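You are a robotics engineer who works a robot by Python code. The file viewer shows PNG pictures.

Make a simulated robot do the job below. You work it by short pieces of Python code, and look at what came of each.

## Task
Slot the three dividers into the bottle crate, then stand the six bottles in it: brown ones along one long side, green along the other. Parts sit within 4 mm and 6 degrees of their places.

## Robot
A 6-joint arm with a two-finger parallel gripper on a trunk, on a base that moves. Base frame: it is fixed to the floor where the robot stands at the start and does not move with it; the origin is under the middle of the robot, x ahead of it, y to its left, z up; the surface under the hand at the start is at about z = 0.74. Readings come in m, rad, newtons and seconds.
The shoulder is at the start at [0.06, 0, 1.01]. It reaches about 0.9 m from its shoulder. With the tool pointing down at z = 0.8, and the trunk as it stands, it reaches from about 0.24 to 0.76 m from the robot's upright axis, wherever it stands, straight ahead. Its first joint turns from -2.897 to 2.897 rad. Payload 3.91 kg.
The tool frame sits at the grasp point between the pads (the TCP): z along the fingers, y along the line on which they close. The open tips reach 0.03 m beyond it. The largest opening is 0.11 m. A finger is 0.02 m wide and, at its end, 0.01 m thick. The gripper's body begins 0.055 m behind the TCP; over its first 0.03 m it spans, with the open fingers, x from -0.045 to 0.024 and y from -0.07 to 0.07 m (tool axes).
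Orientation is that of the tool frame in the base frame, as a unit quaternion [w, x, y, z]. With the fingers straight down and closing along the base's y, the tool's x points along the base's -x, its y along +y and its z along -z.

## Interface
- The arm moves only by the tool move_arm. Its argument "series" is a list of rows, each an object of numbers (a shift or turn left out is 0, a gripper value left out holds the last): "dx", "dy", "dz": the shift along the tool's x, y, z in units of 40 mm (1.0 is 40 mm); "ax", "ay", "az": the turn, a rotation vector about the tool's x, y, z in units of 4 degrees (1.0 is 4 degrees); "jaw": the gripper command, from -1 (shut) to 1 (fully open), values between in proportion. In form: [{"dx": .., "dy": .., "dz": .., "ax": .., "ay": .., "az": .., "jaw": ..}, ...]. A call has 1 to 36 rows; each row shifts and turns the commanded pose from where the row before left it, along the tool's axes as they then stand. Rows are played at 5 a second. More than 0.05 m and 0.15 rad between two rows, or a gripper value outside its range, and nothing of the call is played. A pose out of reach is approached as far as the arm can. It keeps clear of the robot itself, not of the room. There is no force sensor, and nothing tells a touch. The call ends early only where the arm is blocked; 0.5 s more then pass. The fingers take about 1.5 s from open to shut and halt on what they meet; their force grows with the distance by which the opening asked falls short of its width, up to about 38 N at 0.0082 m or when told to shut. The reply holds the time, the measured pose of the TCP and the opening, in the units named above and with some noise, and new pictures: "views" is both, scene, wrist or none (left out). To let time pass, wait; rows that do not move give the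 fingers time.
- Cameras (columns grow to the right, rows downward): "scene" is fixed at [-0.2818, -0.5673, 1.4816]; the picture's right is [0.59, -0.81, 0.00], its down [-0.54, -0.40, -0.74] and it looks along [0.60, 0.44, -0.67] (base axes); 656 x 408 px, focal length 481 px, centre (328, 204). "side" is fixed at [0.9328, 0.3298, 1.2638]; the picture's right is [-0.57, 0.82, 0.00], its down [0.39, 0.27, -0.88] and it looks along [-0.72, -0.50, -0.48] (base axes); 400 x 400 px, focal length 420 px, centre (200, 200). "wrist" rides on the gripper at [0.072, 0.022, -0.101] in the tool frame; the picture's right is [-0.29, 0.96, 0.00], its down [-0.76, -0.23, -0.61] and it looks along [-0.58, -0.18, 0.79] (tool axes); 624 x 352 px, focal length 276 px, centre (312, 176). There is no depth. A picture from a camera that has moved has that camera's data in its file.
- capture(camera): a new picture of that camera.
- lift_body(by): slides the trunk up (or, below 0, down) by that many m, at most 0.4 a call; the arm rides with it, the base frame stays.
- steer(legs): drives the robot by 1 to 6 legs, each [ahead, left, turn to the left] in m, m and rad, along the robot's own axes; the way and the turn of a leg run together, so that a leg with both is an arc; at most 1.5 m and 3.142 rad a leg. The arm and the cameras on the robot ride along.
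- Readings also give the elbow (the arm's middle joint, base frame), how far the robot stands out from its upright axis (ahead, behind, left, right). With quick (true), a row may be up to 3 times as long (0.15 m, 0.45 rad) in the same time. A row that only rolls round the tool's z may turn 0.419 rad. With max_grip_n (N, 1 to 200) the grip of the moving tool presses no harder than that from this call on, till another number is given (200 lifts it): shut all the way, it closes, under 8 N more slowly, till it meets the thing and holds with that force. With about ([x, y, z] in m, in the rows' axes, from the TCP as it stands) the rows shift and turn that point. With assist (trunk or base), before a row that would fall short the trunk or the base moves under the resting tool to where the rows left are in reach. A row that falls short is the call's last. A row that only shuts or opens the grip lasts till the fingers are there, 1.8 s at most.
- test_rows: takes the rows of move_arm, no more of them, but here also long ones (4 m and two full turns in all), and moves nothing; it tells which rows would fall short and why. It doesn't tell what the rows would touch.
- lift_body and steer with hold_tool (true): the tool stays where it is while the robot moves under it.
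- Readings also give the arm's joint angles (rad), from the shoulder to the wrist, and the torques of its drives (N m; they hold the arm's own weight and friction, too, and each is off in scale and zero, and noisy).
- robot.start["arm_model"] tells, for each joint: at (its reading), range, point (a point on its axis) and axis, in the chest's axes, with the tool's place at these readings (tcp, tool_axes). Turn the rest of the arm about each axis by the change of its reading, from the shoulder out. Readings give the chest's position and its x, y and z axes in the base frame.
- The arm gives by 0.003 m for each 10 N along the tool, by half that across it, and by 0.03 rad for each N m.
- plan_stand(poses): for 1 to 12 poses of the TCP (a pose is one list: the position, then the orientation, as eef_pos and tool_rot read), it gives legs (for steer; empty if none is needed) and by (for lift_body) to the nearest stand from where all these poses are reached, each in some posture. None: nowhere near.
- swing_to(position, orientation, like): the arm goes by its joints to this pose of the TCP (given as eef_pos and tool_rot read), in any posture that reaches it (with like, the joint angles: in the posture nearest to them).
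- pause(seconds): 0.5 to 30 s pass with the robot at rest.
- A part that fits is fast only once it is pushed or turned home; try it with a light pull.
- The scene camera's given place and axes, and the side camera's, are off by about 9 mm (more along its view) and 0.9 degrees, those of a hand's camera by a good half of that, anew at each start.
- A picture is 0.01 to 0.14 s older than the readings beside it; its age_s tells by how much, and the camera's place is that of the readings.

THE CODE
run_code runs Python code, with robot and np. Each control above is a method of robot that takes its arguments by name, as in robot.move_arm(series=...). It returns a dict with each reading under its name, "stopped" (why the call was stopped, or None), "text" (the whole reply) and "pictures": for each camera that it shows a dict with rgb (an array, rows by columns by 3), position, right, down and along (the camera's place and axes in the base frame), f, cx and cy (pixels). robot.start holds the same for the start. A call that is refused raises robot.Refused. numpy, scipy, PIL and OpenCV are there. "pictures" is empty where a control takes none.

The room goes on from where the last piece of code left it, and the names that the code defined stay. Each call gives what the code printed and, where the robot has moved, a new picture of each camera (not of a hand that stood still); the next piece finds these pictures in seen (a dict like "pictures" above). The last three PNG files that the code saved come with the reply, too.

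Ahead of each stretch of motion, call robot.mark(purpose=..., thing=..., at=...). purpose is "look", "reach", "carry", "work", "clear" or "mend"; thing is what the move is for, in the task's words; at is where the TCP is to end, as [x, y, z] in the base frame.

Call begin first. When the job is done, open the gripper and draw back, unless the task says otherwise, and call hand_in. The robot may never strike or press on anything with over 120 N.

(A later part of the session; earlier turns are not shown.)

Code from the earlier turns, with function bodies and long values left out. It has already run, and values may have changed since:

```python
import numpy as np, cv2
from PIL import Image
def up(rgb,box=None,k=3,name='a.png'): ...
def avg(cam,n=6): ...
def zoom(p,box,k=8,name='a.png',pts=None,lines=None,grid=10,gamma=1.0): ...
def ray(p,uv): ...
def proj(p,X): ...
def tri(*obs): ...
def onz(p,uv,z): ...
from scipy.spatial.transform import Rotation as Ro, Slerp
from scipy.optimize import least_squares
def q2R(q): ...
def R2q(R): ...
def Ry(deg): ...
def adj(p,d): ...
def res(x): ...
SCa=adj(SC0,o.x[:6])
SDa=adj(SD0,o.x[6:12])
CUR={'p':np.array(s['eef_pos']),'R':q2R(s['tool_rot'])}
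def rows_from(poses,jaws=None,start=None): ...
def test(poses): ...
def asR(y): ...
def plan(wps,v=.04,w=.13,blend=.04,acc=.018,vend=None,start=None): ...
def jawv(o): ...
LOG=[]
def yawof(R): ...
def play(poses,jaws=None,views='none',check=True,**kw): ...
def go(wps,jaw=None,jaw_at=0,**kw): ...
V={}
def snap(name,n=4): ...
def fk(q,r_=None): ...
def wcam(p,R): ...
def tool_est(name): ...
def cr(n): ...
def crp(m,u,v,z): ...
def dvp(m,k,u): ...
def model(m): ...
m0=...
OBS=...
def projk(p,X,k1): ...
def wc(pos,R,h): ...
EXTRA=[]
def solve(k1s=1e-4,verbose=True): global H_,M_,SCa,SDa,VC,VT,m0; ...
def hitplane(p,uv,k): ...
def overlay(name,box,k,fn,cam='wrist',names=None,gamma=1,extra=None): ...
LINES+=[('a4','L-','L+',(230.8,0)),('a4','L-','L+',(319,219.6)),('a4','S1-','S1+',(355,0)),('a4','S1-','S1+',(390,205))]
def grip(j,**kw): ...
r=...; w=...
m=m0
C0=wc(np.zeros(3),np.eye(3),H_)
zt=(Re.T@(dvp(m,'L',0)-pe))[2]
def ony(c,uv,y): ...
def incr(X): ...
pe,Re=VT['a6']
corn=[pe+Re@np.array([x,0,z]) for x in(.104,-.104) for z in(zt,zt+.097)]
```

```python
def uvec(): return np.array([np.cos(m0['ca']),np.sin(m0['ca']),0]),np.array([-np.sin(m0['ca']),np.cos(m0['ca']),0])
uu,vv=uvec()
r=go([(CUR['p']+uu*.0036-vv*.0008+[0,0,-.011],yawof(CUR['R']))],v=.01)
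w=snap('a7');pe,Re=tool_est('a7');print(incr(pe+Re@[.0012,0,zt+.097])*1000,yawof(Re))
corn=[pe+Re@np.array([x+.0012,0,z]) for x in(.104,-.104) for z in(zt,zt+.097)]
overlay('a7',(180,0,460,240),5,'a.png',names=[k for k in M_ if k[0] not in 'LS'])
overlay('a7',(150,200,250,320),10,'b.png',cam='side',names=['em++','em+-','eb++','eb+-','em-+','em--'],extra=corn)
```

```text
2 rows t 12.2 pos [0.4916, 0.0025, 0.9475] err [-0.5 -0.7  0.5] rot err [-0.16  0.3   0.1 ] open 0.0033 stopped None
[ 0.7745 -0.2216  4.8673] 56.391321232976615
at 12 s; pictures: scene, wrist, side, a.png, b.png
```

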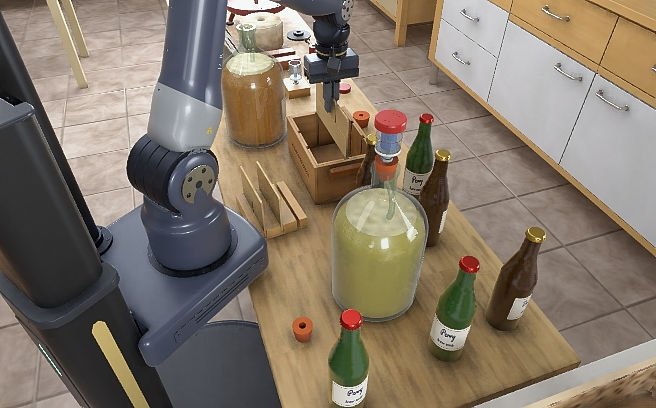

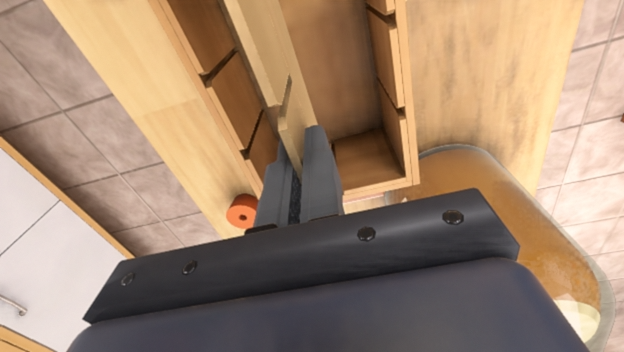

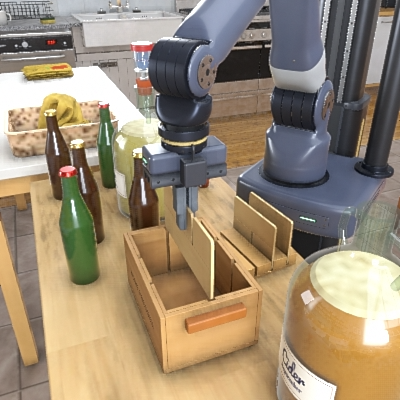

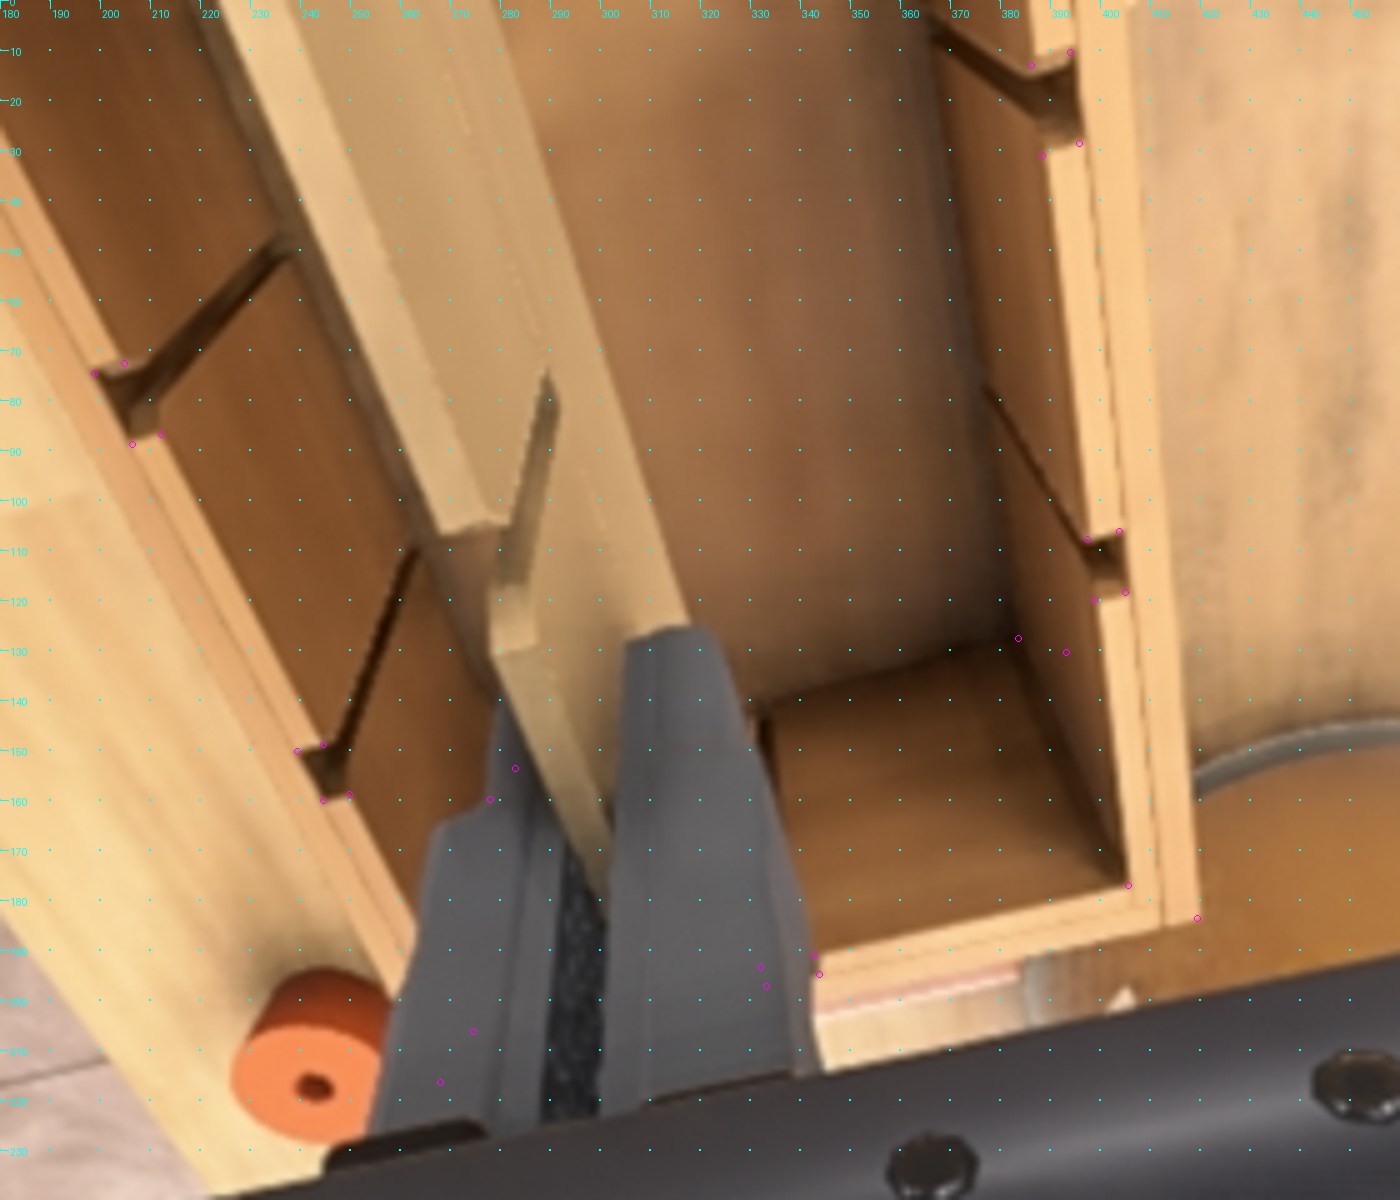

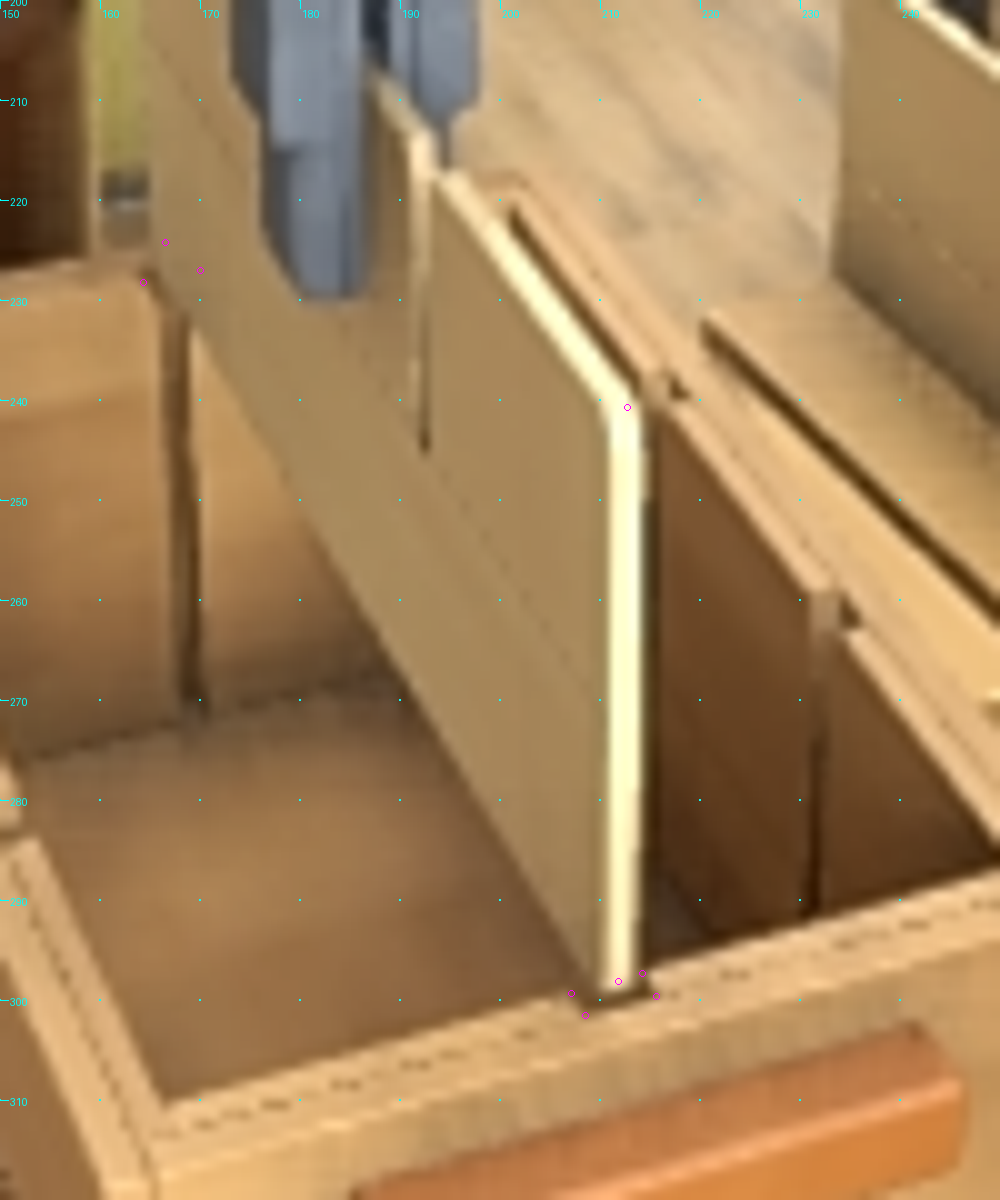

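```python
r=go([(CUR['p']-uu*.0005+[0,0,-.025],yawof(CUR['R'])+.05)],v=.007)
w=snap('a8');pe,Re=tool_est('a8');print(incr(pe+Re@[.0012,0,zt+.097])*1000,yawof(Re),r['joint torques'],V['a7']['r']['joint torques'])
corn=[pe+Re@np.array([x+.0012,0,z]) for x in(.104,-.104) for z in(zt,zt+.097)]
overlay('a8',(160,0,460,240),4.5,'a.png',names=[k for k in M_ if k[0] not in 'LS'])
overlay('a8',(150,200,250,320),8,'b.png',cam='side',names=['em++','em+-','eb++','eb+-','em-+','em--'],extra=corn)
```

```text
4 rows t 13.3 pos [0.4889, -0.003, 0.9277] err [-3.  -5.8  5.7] rot err [ 0.36  0.06 -0.11] open 0.0034 stopped None
[ -5.0345  -0.9657 -13.9843] 56.37310725060221 [-4.32, -7.42, -0.45, -4.96, 1.55, -1.91, -0.07] [-0.41, -15.33, 0.03, -6.09, -0.02, 0.21, -0.2]
at 13 s; pictures: scene, wrist, side, a.png, b.png
```

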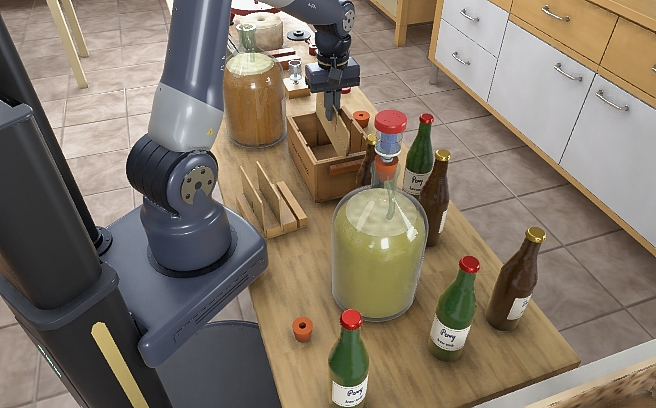

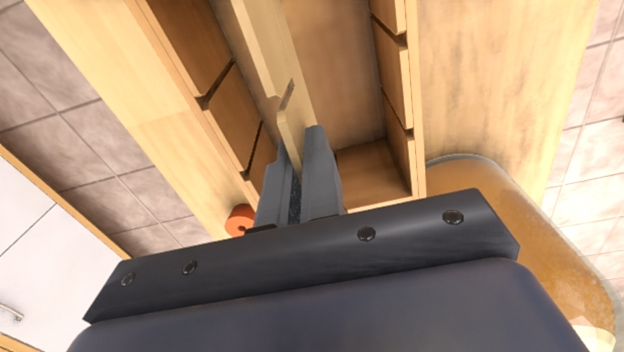

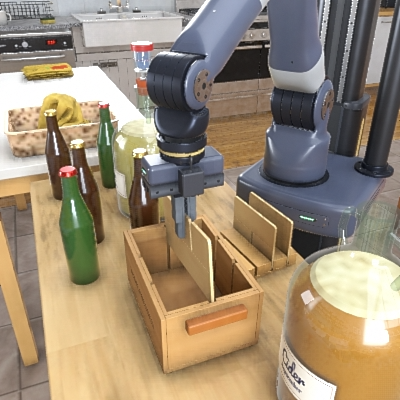

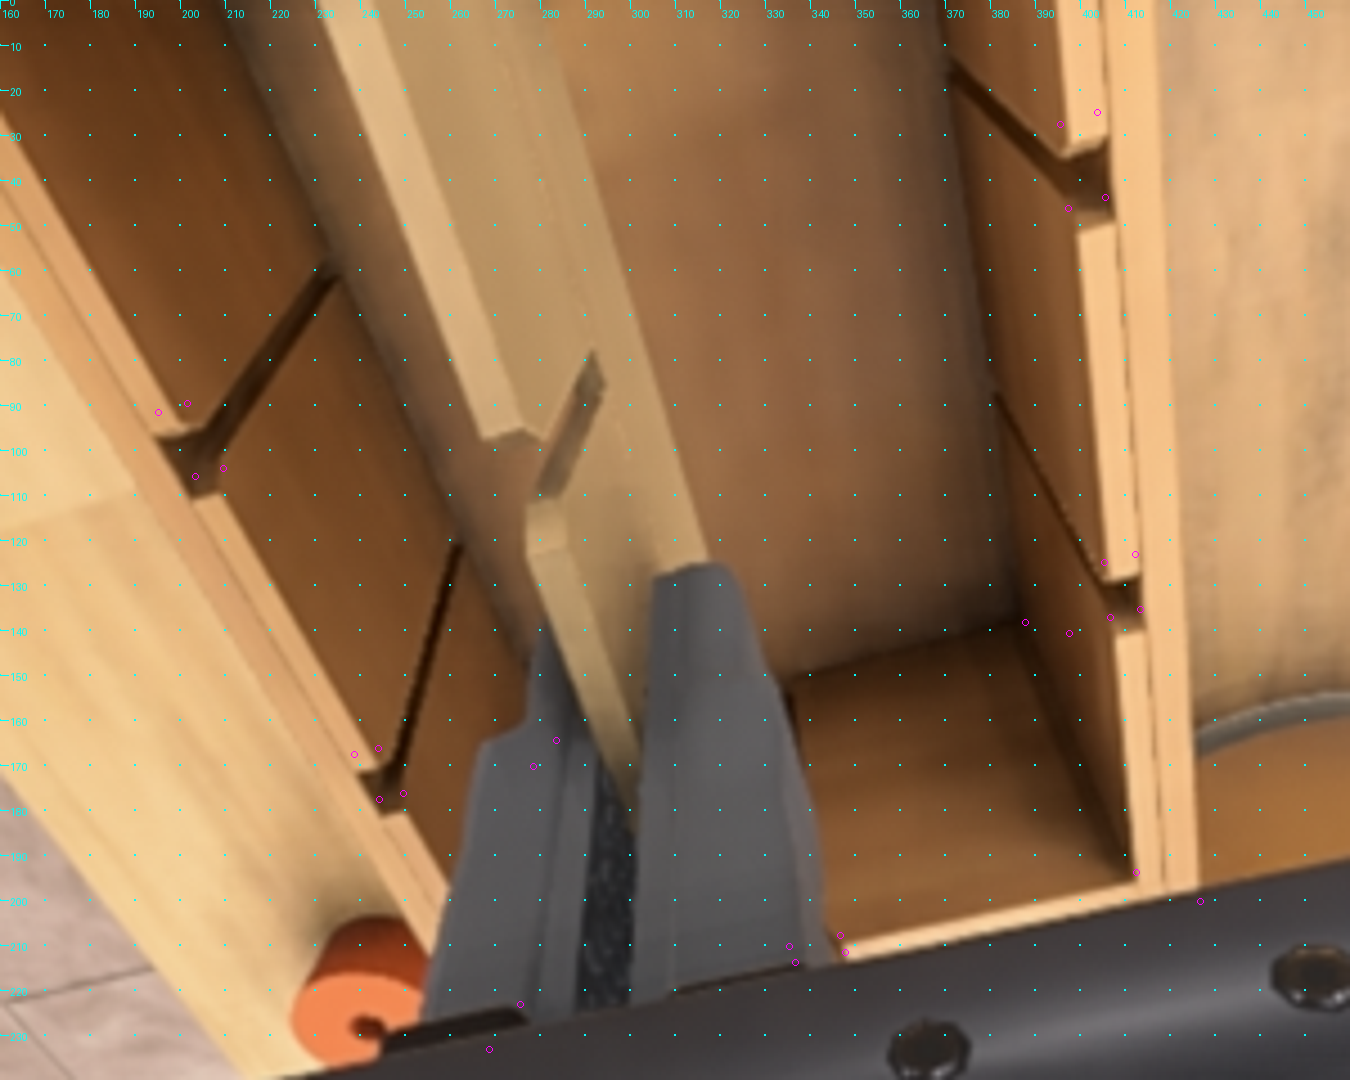

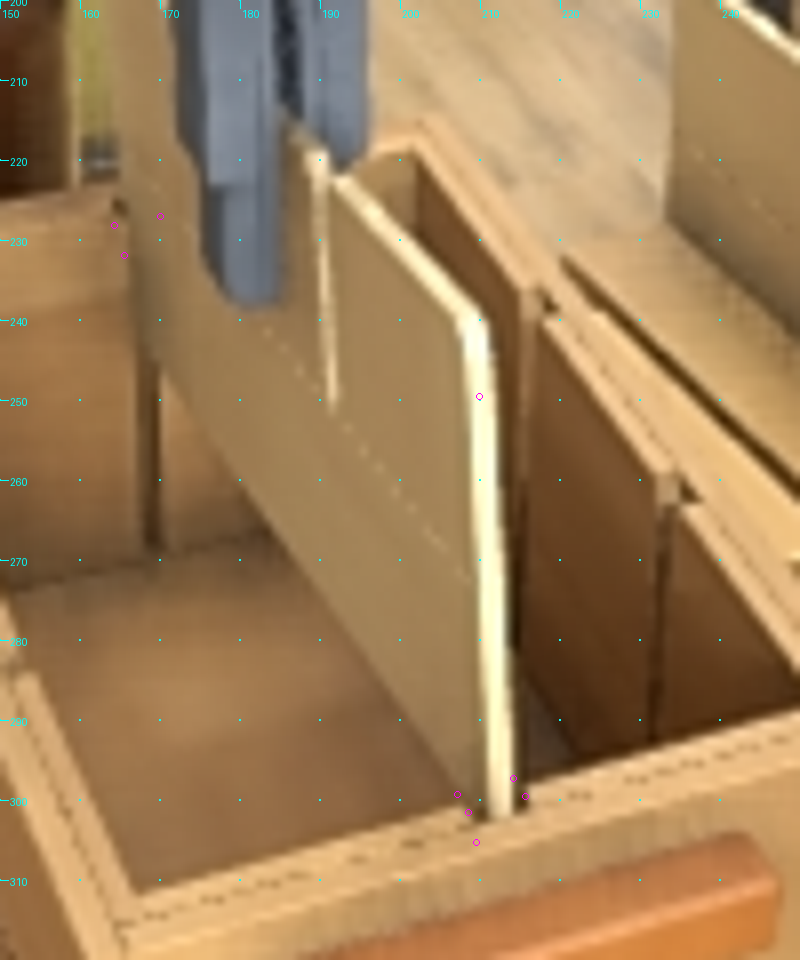

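```python
def pairzoom(n1,n2,cam,box,k,fn,gamma=1):
    zoom(V[n1][cam],box,k,'t1.png',gamma=gamma);zoom(V[n2][cam],box,k,'t2.png',gamma=gamma)
    a,b=Image.open('t1.png'),Image.open('t2.png');im=Image.new('RGB',(a.width*2,a.height));im.paste(a,(0,0));im.paste(b,(a.width,0))
    import os;os.remove('t1.png');os.remove('t2.png');im.save(fn)
pairzoom('a7','a8','scene',(300,75,365,210),10,'a.png',.8)
pairzoom('a7','a8','side',(195,275,230,315),20,'b.png')
pairzoom('a7','a8','wrist',(255,65,310,140),13,'c.png',1.5)
```

```text
at 13 s; pictures: a.png, b.png, c.png
```

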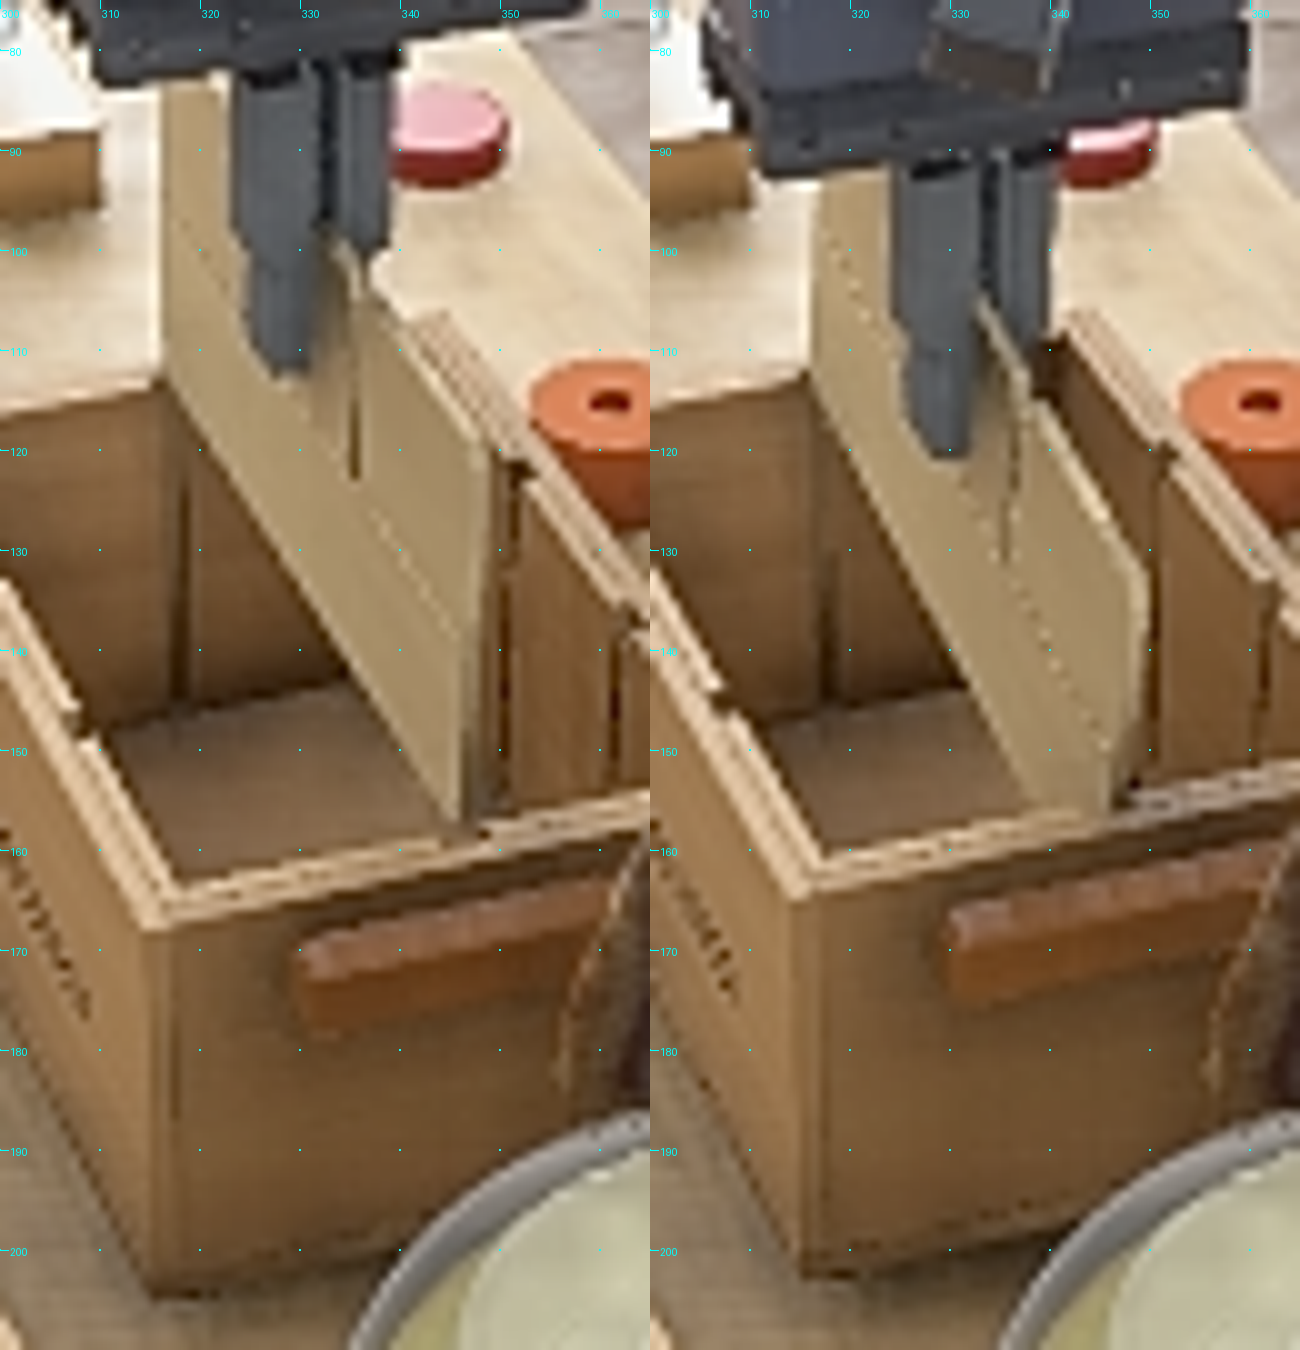

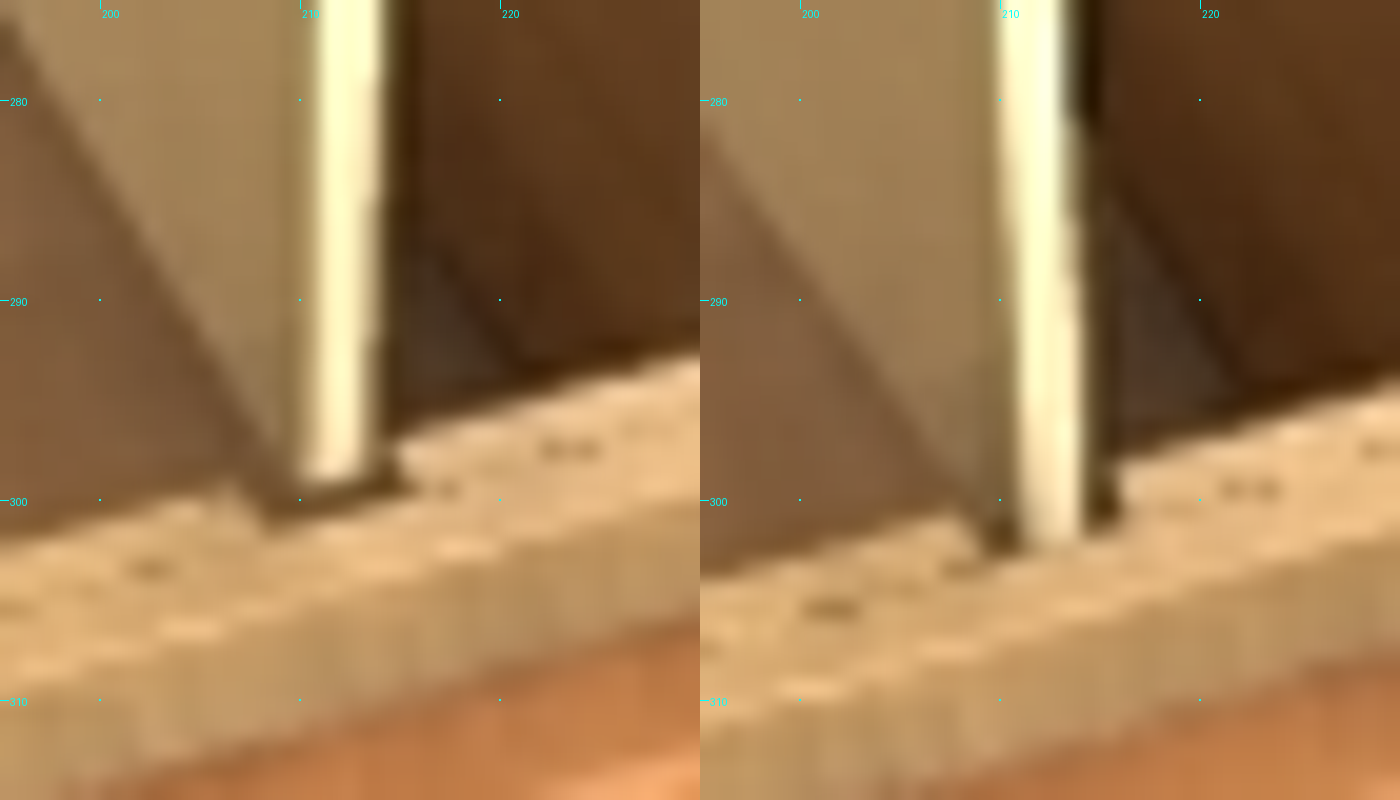

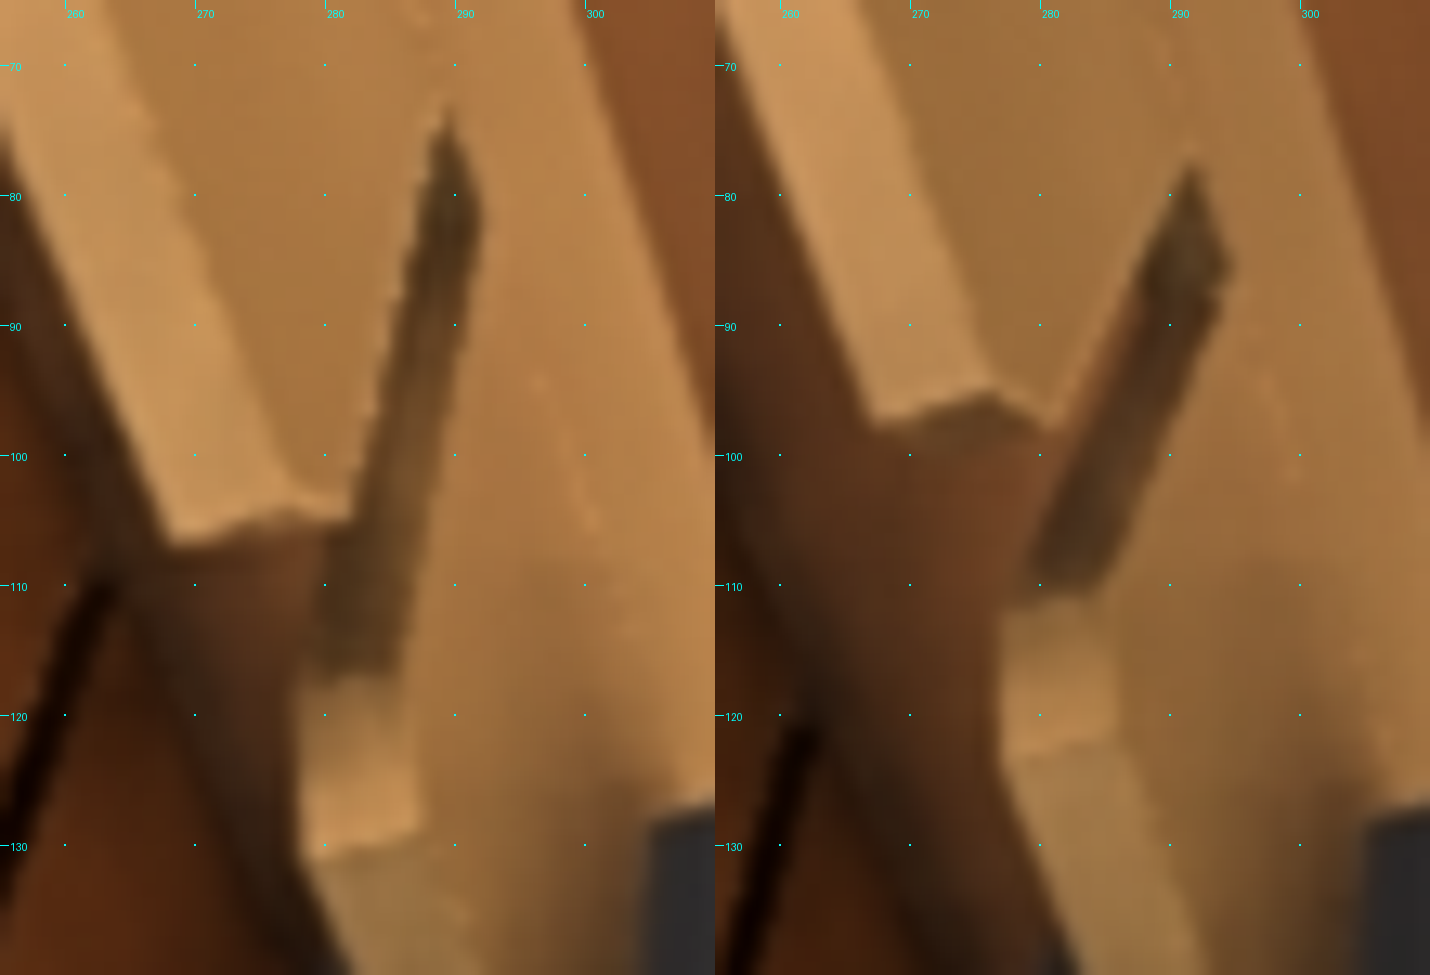

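```python
# slot outline of the long divider in its own frame: x along the tool's x, z down from the top edge
def slotpts(g):
    c=m0['c'];sg,sw,ch,sd,t=g
    return np.array([[c+sg,t,0],[c+sw,t,ch],[c+sw,t,sd],[c-sw,t,sd],[c-sw,t,ch],[c-sg,t,0],[c+sg,-t,0],[c-sg,-t,0]])
def inh(X,q):
    X=np.atleast_2d(X);c,s_=np.cos(q[2]),np.sin(q[2]);y=q[3] if len(q)>3 else 0
    return np.stack([q[0]+c*X[:,0]-s_*X[:,2],X[:,1]+y,q[1]+s_*X[:,0]+c*X[:,2]],-1)
o7=np.array([(276.5,104),(282,105),(289.5,73.3),(292.3,81.5),(285.8,116.7),(287.4,128.9),(268,107.2),(278.3,131.3)])
o8=np.array([(276.5,95),(280.8,98.2),(291.7,77.2),(294.9,85.3),(285,110.6),(286,121.8),(267.4,98),(277.2,123.6)])
def edge_line(p,uv0,uv1,sign,half=3,n=40,chan=None):
    """subpixel edge points near the segment"""
    from scipy.ndimage import map_coordinates
    g=p['rgb']@np.array([.3,.55,.15]) if chan is None else p['rgb']@np.array(chan)
    a,b=np.array(uv0,float),np.array(uv1,float);t=(b-a)/np.linalg.norm(b-a);nn=np.array([t[1],-t[0]]);out=[]
    ss=np.arange(-half,half+.01,.1)
    for k in np.linspace(0,1,n):
        c=a+(b-a)*k;pr=np.mean([map_coordinates(g,((c+t*j)[None]+ss[:,None]*nn-.5)[:,::-1].T,order=3,mode='nearest') for j in(-.5,.5)],0)
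        d=np.gradient(pr)*(sign if sign else 1)
        if not sign: d=np.abs(d)
        i=np.argmax(d);wg=np.clip(d-.6*d[i],0,None)*(np.abs(ss-ss[i])<1.5);out.append(c+nn*(ss@wg)/wg.sum())
    return np.array(out)
E={'a7':[edge_line(V['a7']['wrist'],(226,4),(266,102),1),edge_line(V['a7']['wrist'],(278.5,3),(316,120),-1)],
   'a8':[edge_line(V['a8']['wrist'],(232.5,4),(265.5,93),1),edge_line(V['a8']['wrist'],(282.5,3),(316.5,120),-1)]}
def dline(c,A,B,pts):
    pa,pb=proj(c,A),proj(c,B);t=(pb-pa)/np.linalg.norm(pb-pa);return t[0]*(pts[:,1]-pa[1])-t[1]*(pts[:,0]-pa[0])
def resd(x):
    g=x[:5];hh=x[5];y=x[6];r=[]
    for q,ob,nm in((x[7:10],o7,'a7'),(x[10:13],o8,'a8')):
        q=np.r_[q,y];r.append((proj(C0,inh(slotpts(g),q))-ob).ravel()/.4)
        A,B=inh([[.07,-g[4],0],[.04,-g[4],0]],q);r.append(dline(C0,A,B,E[nm][0])/.6)
        A,B=inh([[.07,g[4],hh],[0,g[4],hh]],q);r.append(dline(C0,A,B,E[nm][1])/.6)
    r.append([(x[8]-zt)/.001,y/.0005,x[9]/.01]);return np.concatenate(r)
o=least_squares(resd,[.0055,.0025,.005,.048,.002,.097,0,.001,zt,0,.003,zt,.1],x_scale=.001)
sd=np.sqrt(np.diag(np.linalg.pinv(o.jac.T@o.jac)));print(o.cost,o.x*1000,sd*1000,sep='\n');print(np.degrees(o.x[[9,12]]))
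GL=o.x.copy()
for nm,q in(('a7',o.x[7:10]),('a8',o.x[10:13])):
    pe,Re=tool_est(nm);cs=inh([[.104,0,0],[.104,0,GL[5]],[-.104,0,0],[-.104,0,GL[5]]],np.r_[q,GL[6]])@Re.T+pe
    print(nm);print(np.array([incr(c) for c in cs])*1000);print(proj(SDa,cs),proj(SCa,cs))
```

```text
17.82300239314871
[  5.6938   2.5849   5.889   51.0445   2.0068 103.0241  -0.3026   1.3624  -6.2214   9.5309   3.7546  -6.4545 117.0826]
[0.0768 0.0712 0.2961 0.8562 0.0379 1.1243 0.2431 0.3792 0.8842 4.1268 0.3727 0.9474 3.8767]
[0.5461 6.7083]
a7
[[-102.9945   -0.5298  101.6182]
 [-102.4277   -0.3735   -1.4042]
 [ 105.0022   -0.816   102.7621]
 [ 105.569    -0.6597   -0.2603]]
[[164.016  176.0106]
 [166.6344 227.6458]
 [212.4909 239.9008]
 [211.8183 301.1144]] [[347.8955 119.565 ]
 [346.2559 159.226 ]
 [316.6915  75.0782]
 [317.0135 112.529 ]]
a8
[[-111.3072   -1.3696   70.8873]
 [ -98.7561   -1.0555  -31.3689]
 [  95.1432   -1.7959   96.226 ]
 [ 107.6943   -1.4818   -6.0302]]
[[162.8732 190.136 ]
 [167.5433 242.5221]
 [208.7697 240.263 ]
 [211.8271 305.3625]] [[349.2115 133.9775]
 [345.5664 168.8666]
 [318.4114  79.37  ]
 [317.0809 114.0353]]
at 13 s; pictures: none, as the robot has not moved
```

```python
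def Rt(a): c,s_=np.cos(a),np.sin(a);return np.array([[c,0,-s_],[0,1,0],[s_,0,c]])
def tool_for(q,hh,uvz,tilt,yaw=None):
    """tool pose that puts the divider's bottom centre at crate coords uvz with the given tilt (deg)"""
    RD=Ry(np.degrees(m0['ca']) if yaw is None else yaw)@Rt(np.radians(tilt));R=RD@Rt(q[2]).T
    return crp(m0,uvz[0],uvz[1],m0['H']+uvz[2])-R@inh([0,0,hh],q)[0],R
OFFP=np.array([-.0008,-.0005,0]);OFFR=np.radians([-.18,.2,.1])
def cmd(pR): return (pR[0]-OFFP,Ro.from_rotvec(-OFFR).as_matrix()@pR[1])
qL=np.r_[GL[10:13],GL[6]];hh=.102
pe,Re=tool_est('a8')
t1=cmd(tool_for(qL,hh,(.0003,0,-.002),3))
print(incr(t1[0]),incr(pe),incr(CUR['p']))
robot.mark(purpose='mend',thing='long divider',at=t1[0].tolist())
r=go([(pe-OFFP+[0,0,.001]-uu*.0005,CUR['R']),t1],v=.008,w=.025,blend=.002)
w=snap('a9');print(r['joint torques'])
overlay('a9',(160,0,460,240),4.6,'a.png',names=[k for k in M_ if k[0] not in 'LS'])
zoom(w,(255,65,310,140),13,'b.png',gamma=1.5)
pairzoom('a7','a9','side',(150,200,230,315),8,'c.png')
```

```text
[-0.0009 -0.0001  0.0932] [-0.0043 -0.0013  0.0771] [ 0.0026 -0.0003  0.0712]
4 rows t 14.4 pos [0.4905, -0.0001, 0.9446] err [ 0.7 -0.1  0.6] rot err [ 0.04 -0.14 -0.1 ] open 0.0033 stopped None
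[0.47, -15.35, -0.02, -5.94, 0.01, 0.33, -0.19]
at 14 s; pictures: scene, wrist, side, a.png, b.png, c.png
```

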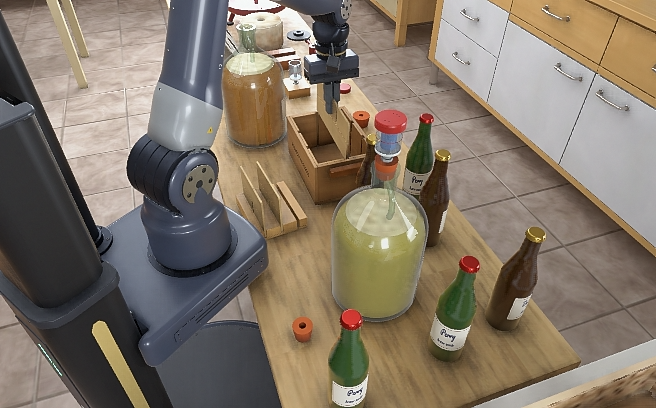

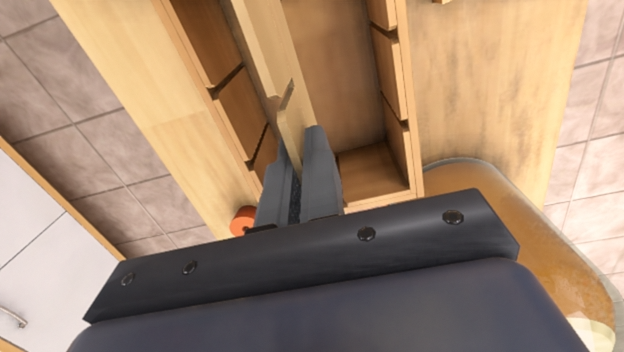

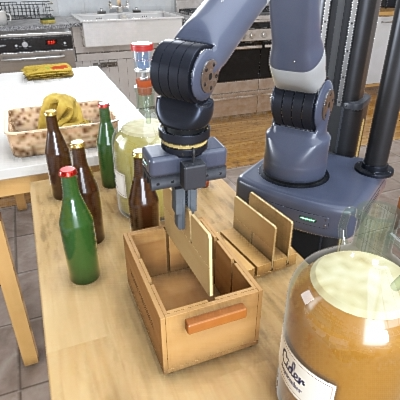

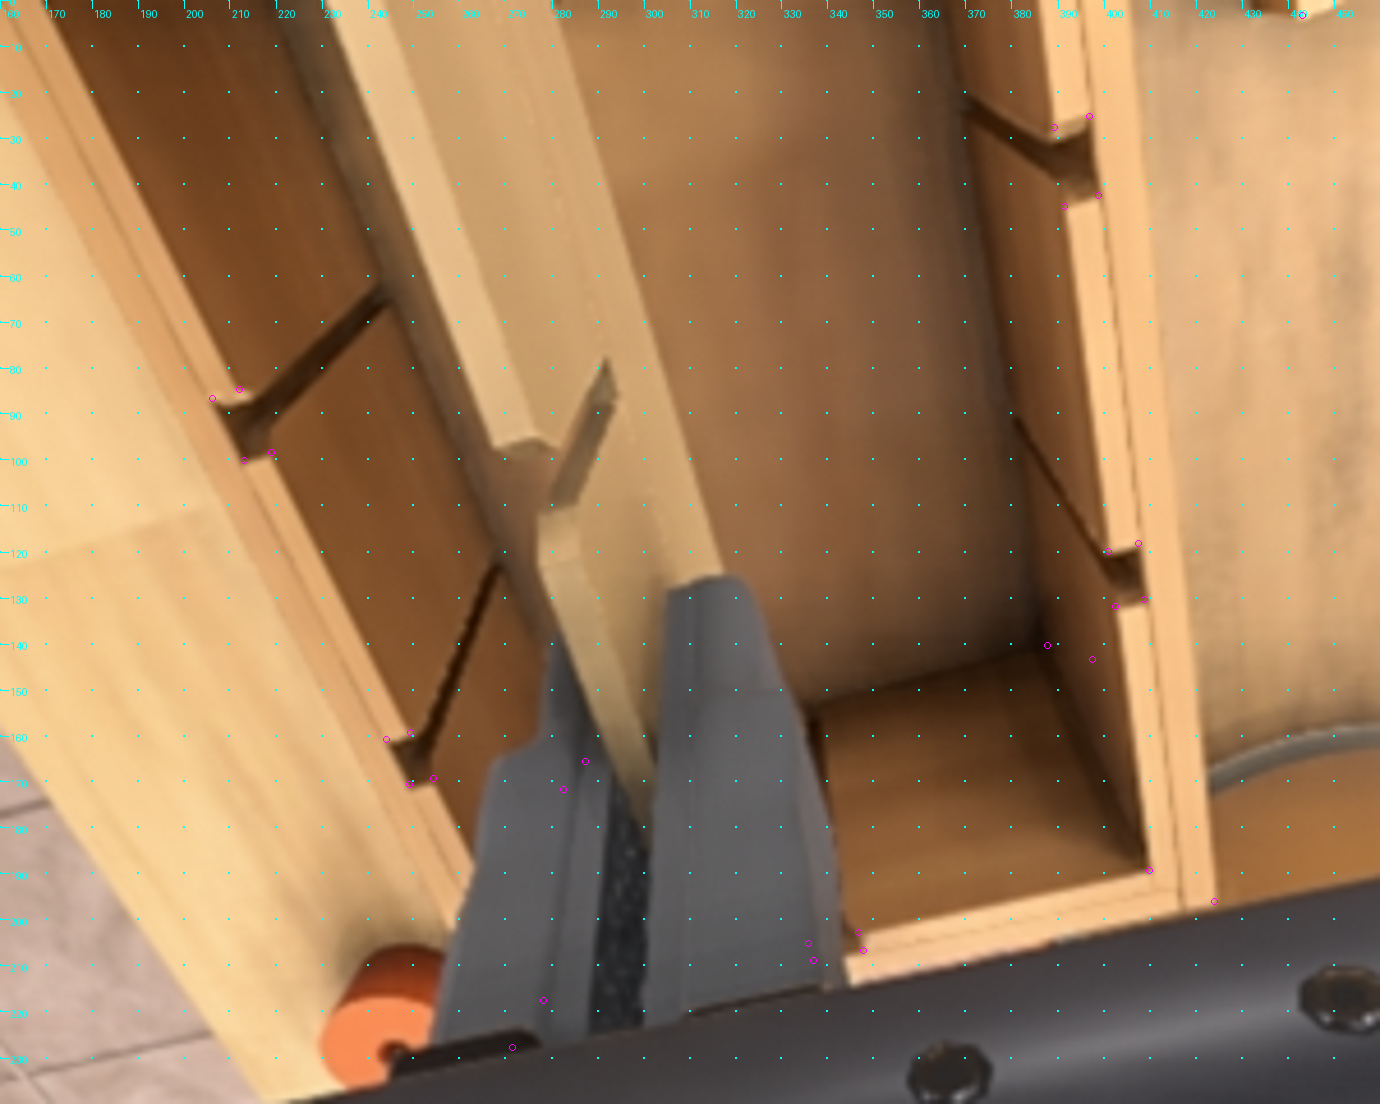

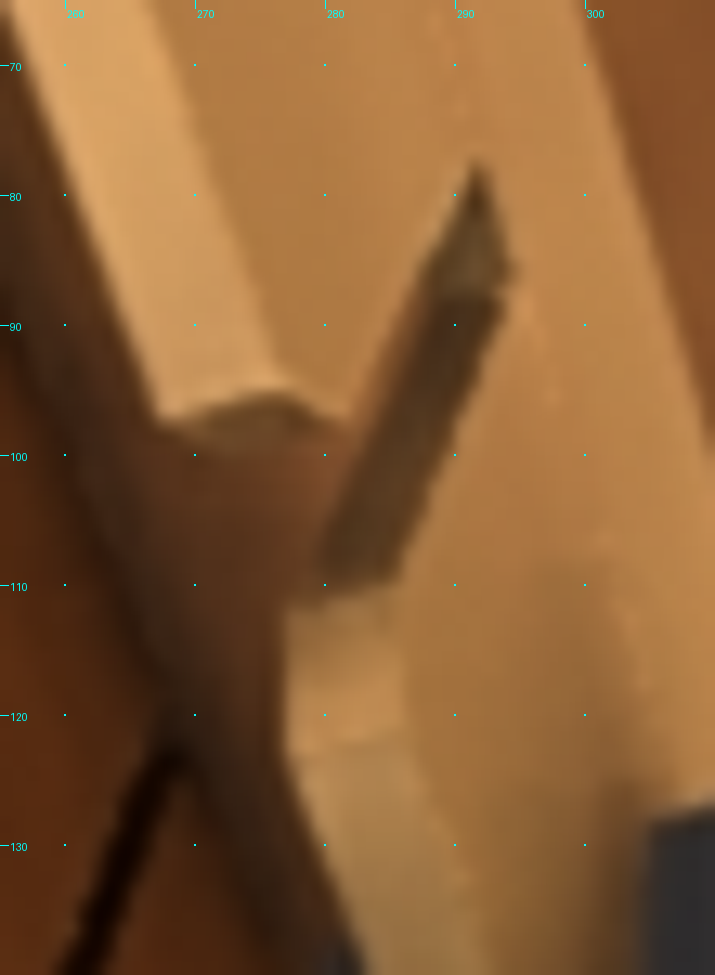

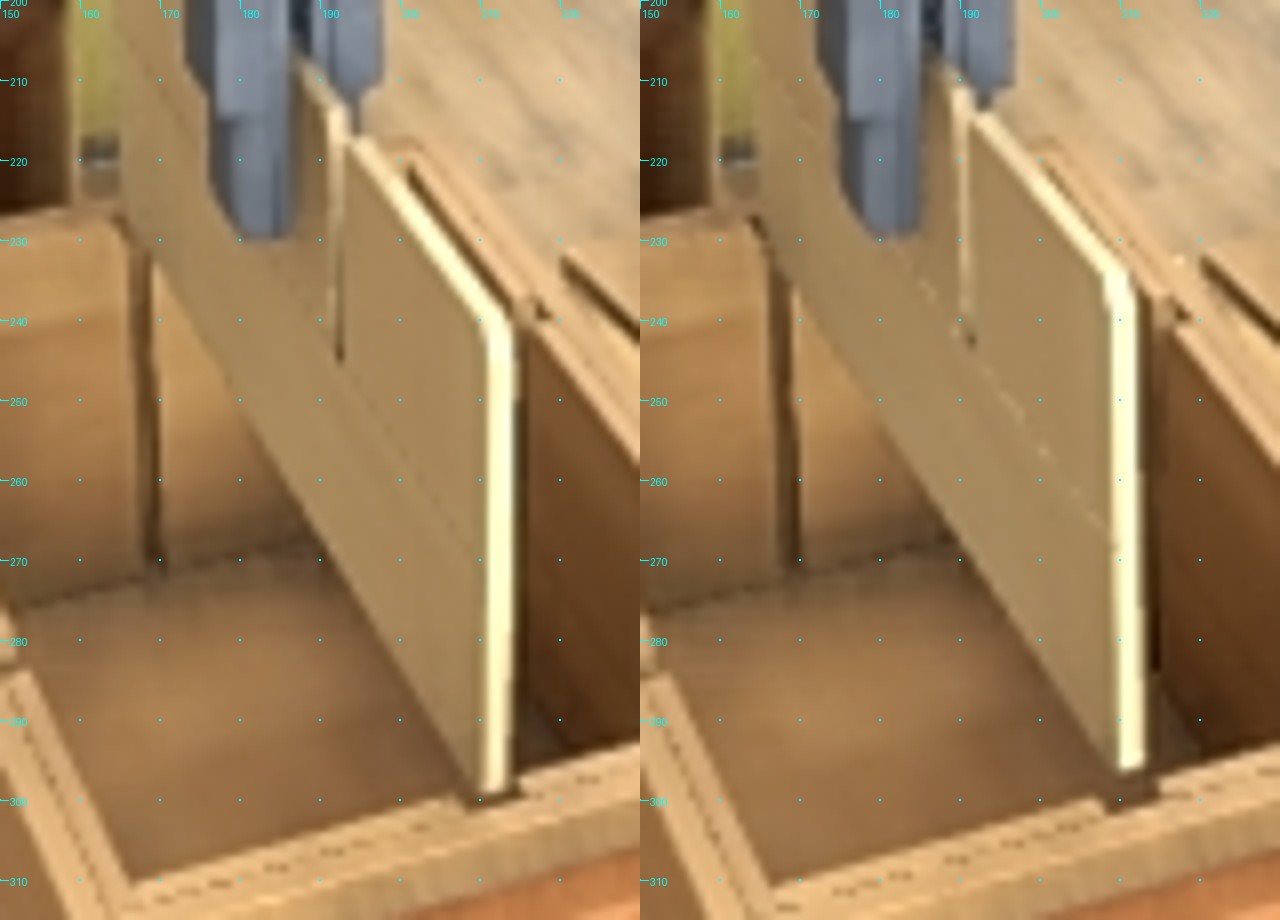

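```python
OBS['a9']={'sb---':(206.5,87.4),'sb--+':(213.5,101.1),'sb-+-':(244.1,161.7),'sb-++':(249.1,171.5),'sm++-':(400.7,120.4),'sb++-':(407.6,118.7),'sm+++':(402.6,132.2),'sb+++':(409.1,130.9),'Ai':(409.8,189.6),'Ao':(424.6,197),'sm+-+':(391.7,45.2),'sb+-+':(398.9,43)}
OBS['a7']={'sb---':(198.6,74.3),'sb--+':(206.6,88.3),'sb-+-':(239.4,150.3),'sb-++':(245,160.2),'sm++-':(397.8,108.2),'sb++-':(404.4,106.4),'sm+++':(399.4,120.2),'sb+++':(405.8,118.6),'Ai':(406,177),'Ao':(420,183.6),'sm+-+':(388.8,30.8),'sb+-+':(396.4,28.6)}
solve(verbose=False)
SEGS=[('Ai','sm+++'),('sm++-','sm+-+'),('sm+--','Ci'),('Ci','em-+'),('em--','Di'),('Di','sm---'),('sm--+','sm-+-'),('sm-++','Bi'),('Bi','em+-'),('em++','Ai'),('Ao','Co'),('Co','Do'),('Do','Bo'),('Bo','Ao')]
from matplotlib.path import Path as MP
```

```text
Traceback (most recent call last):
  File "code24", line 6, in <module>
    from matplotlib.path import Path as MP
ModuleNotFoundError: No module named 'matplotlib'
at 14 s; pictures: none, as the robot has not moved
```

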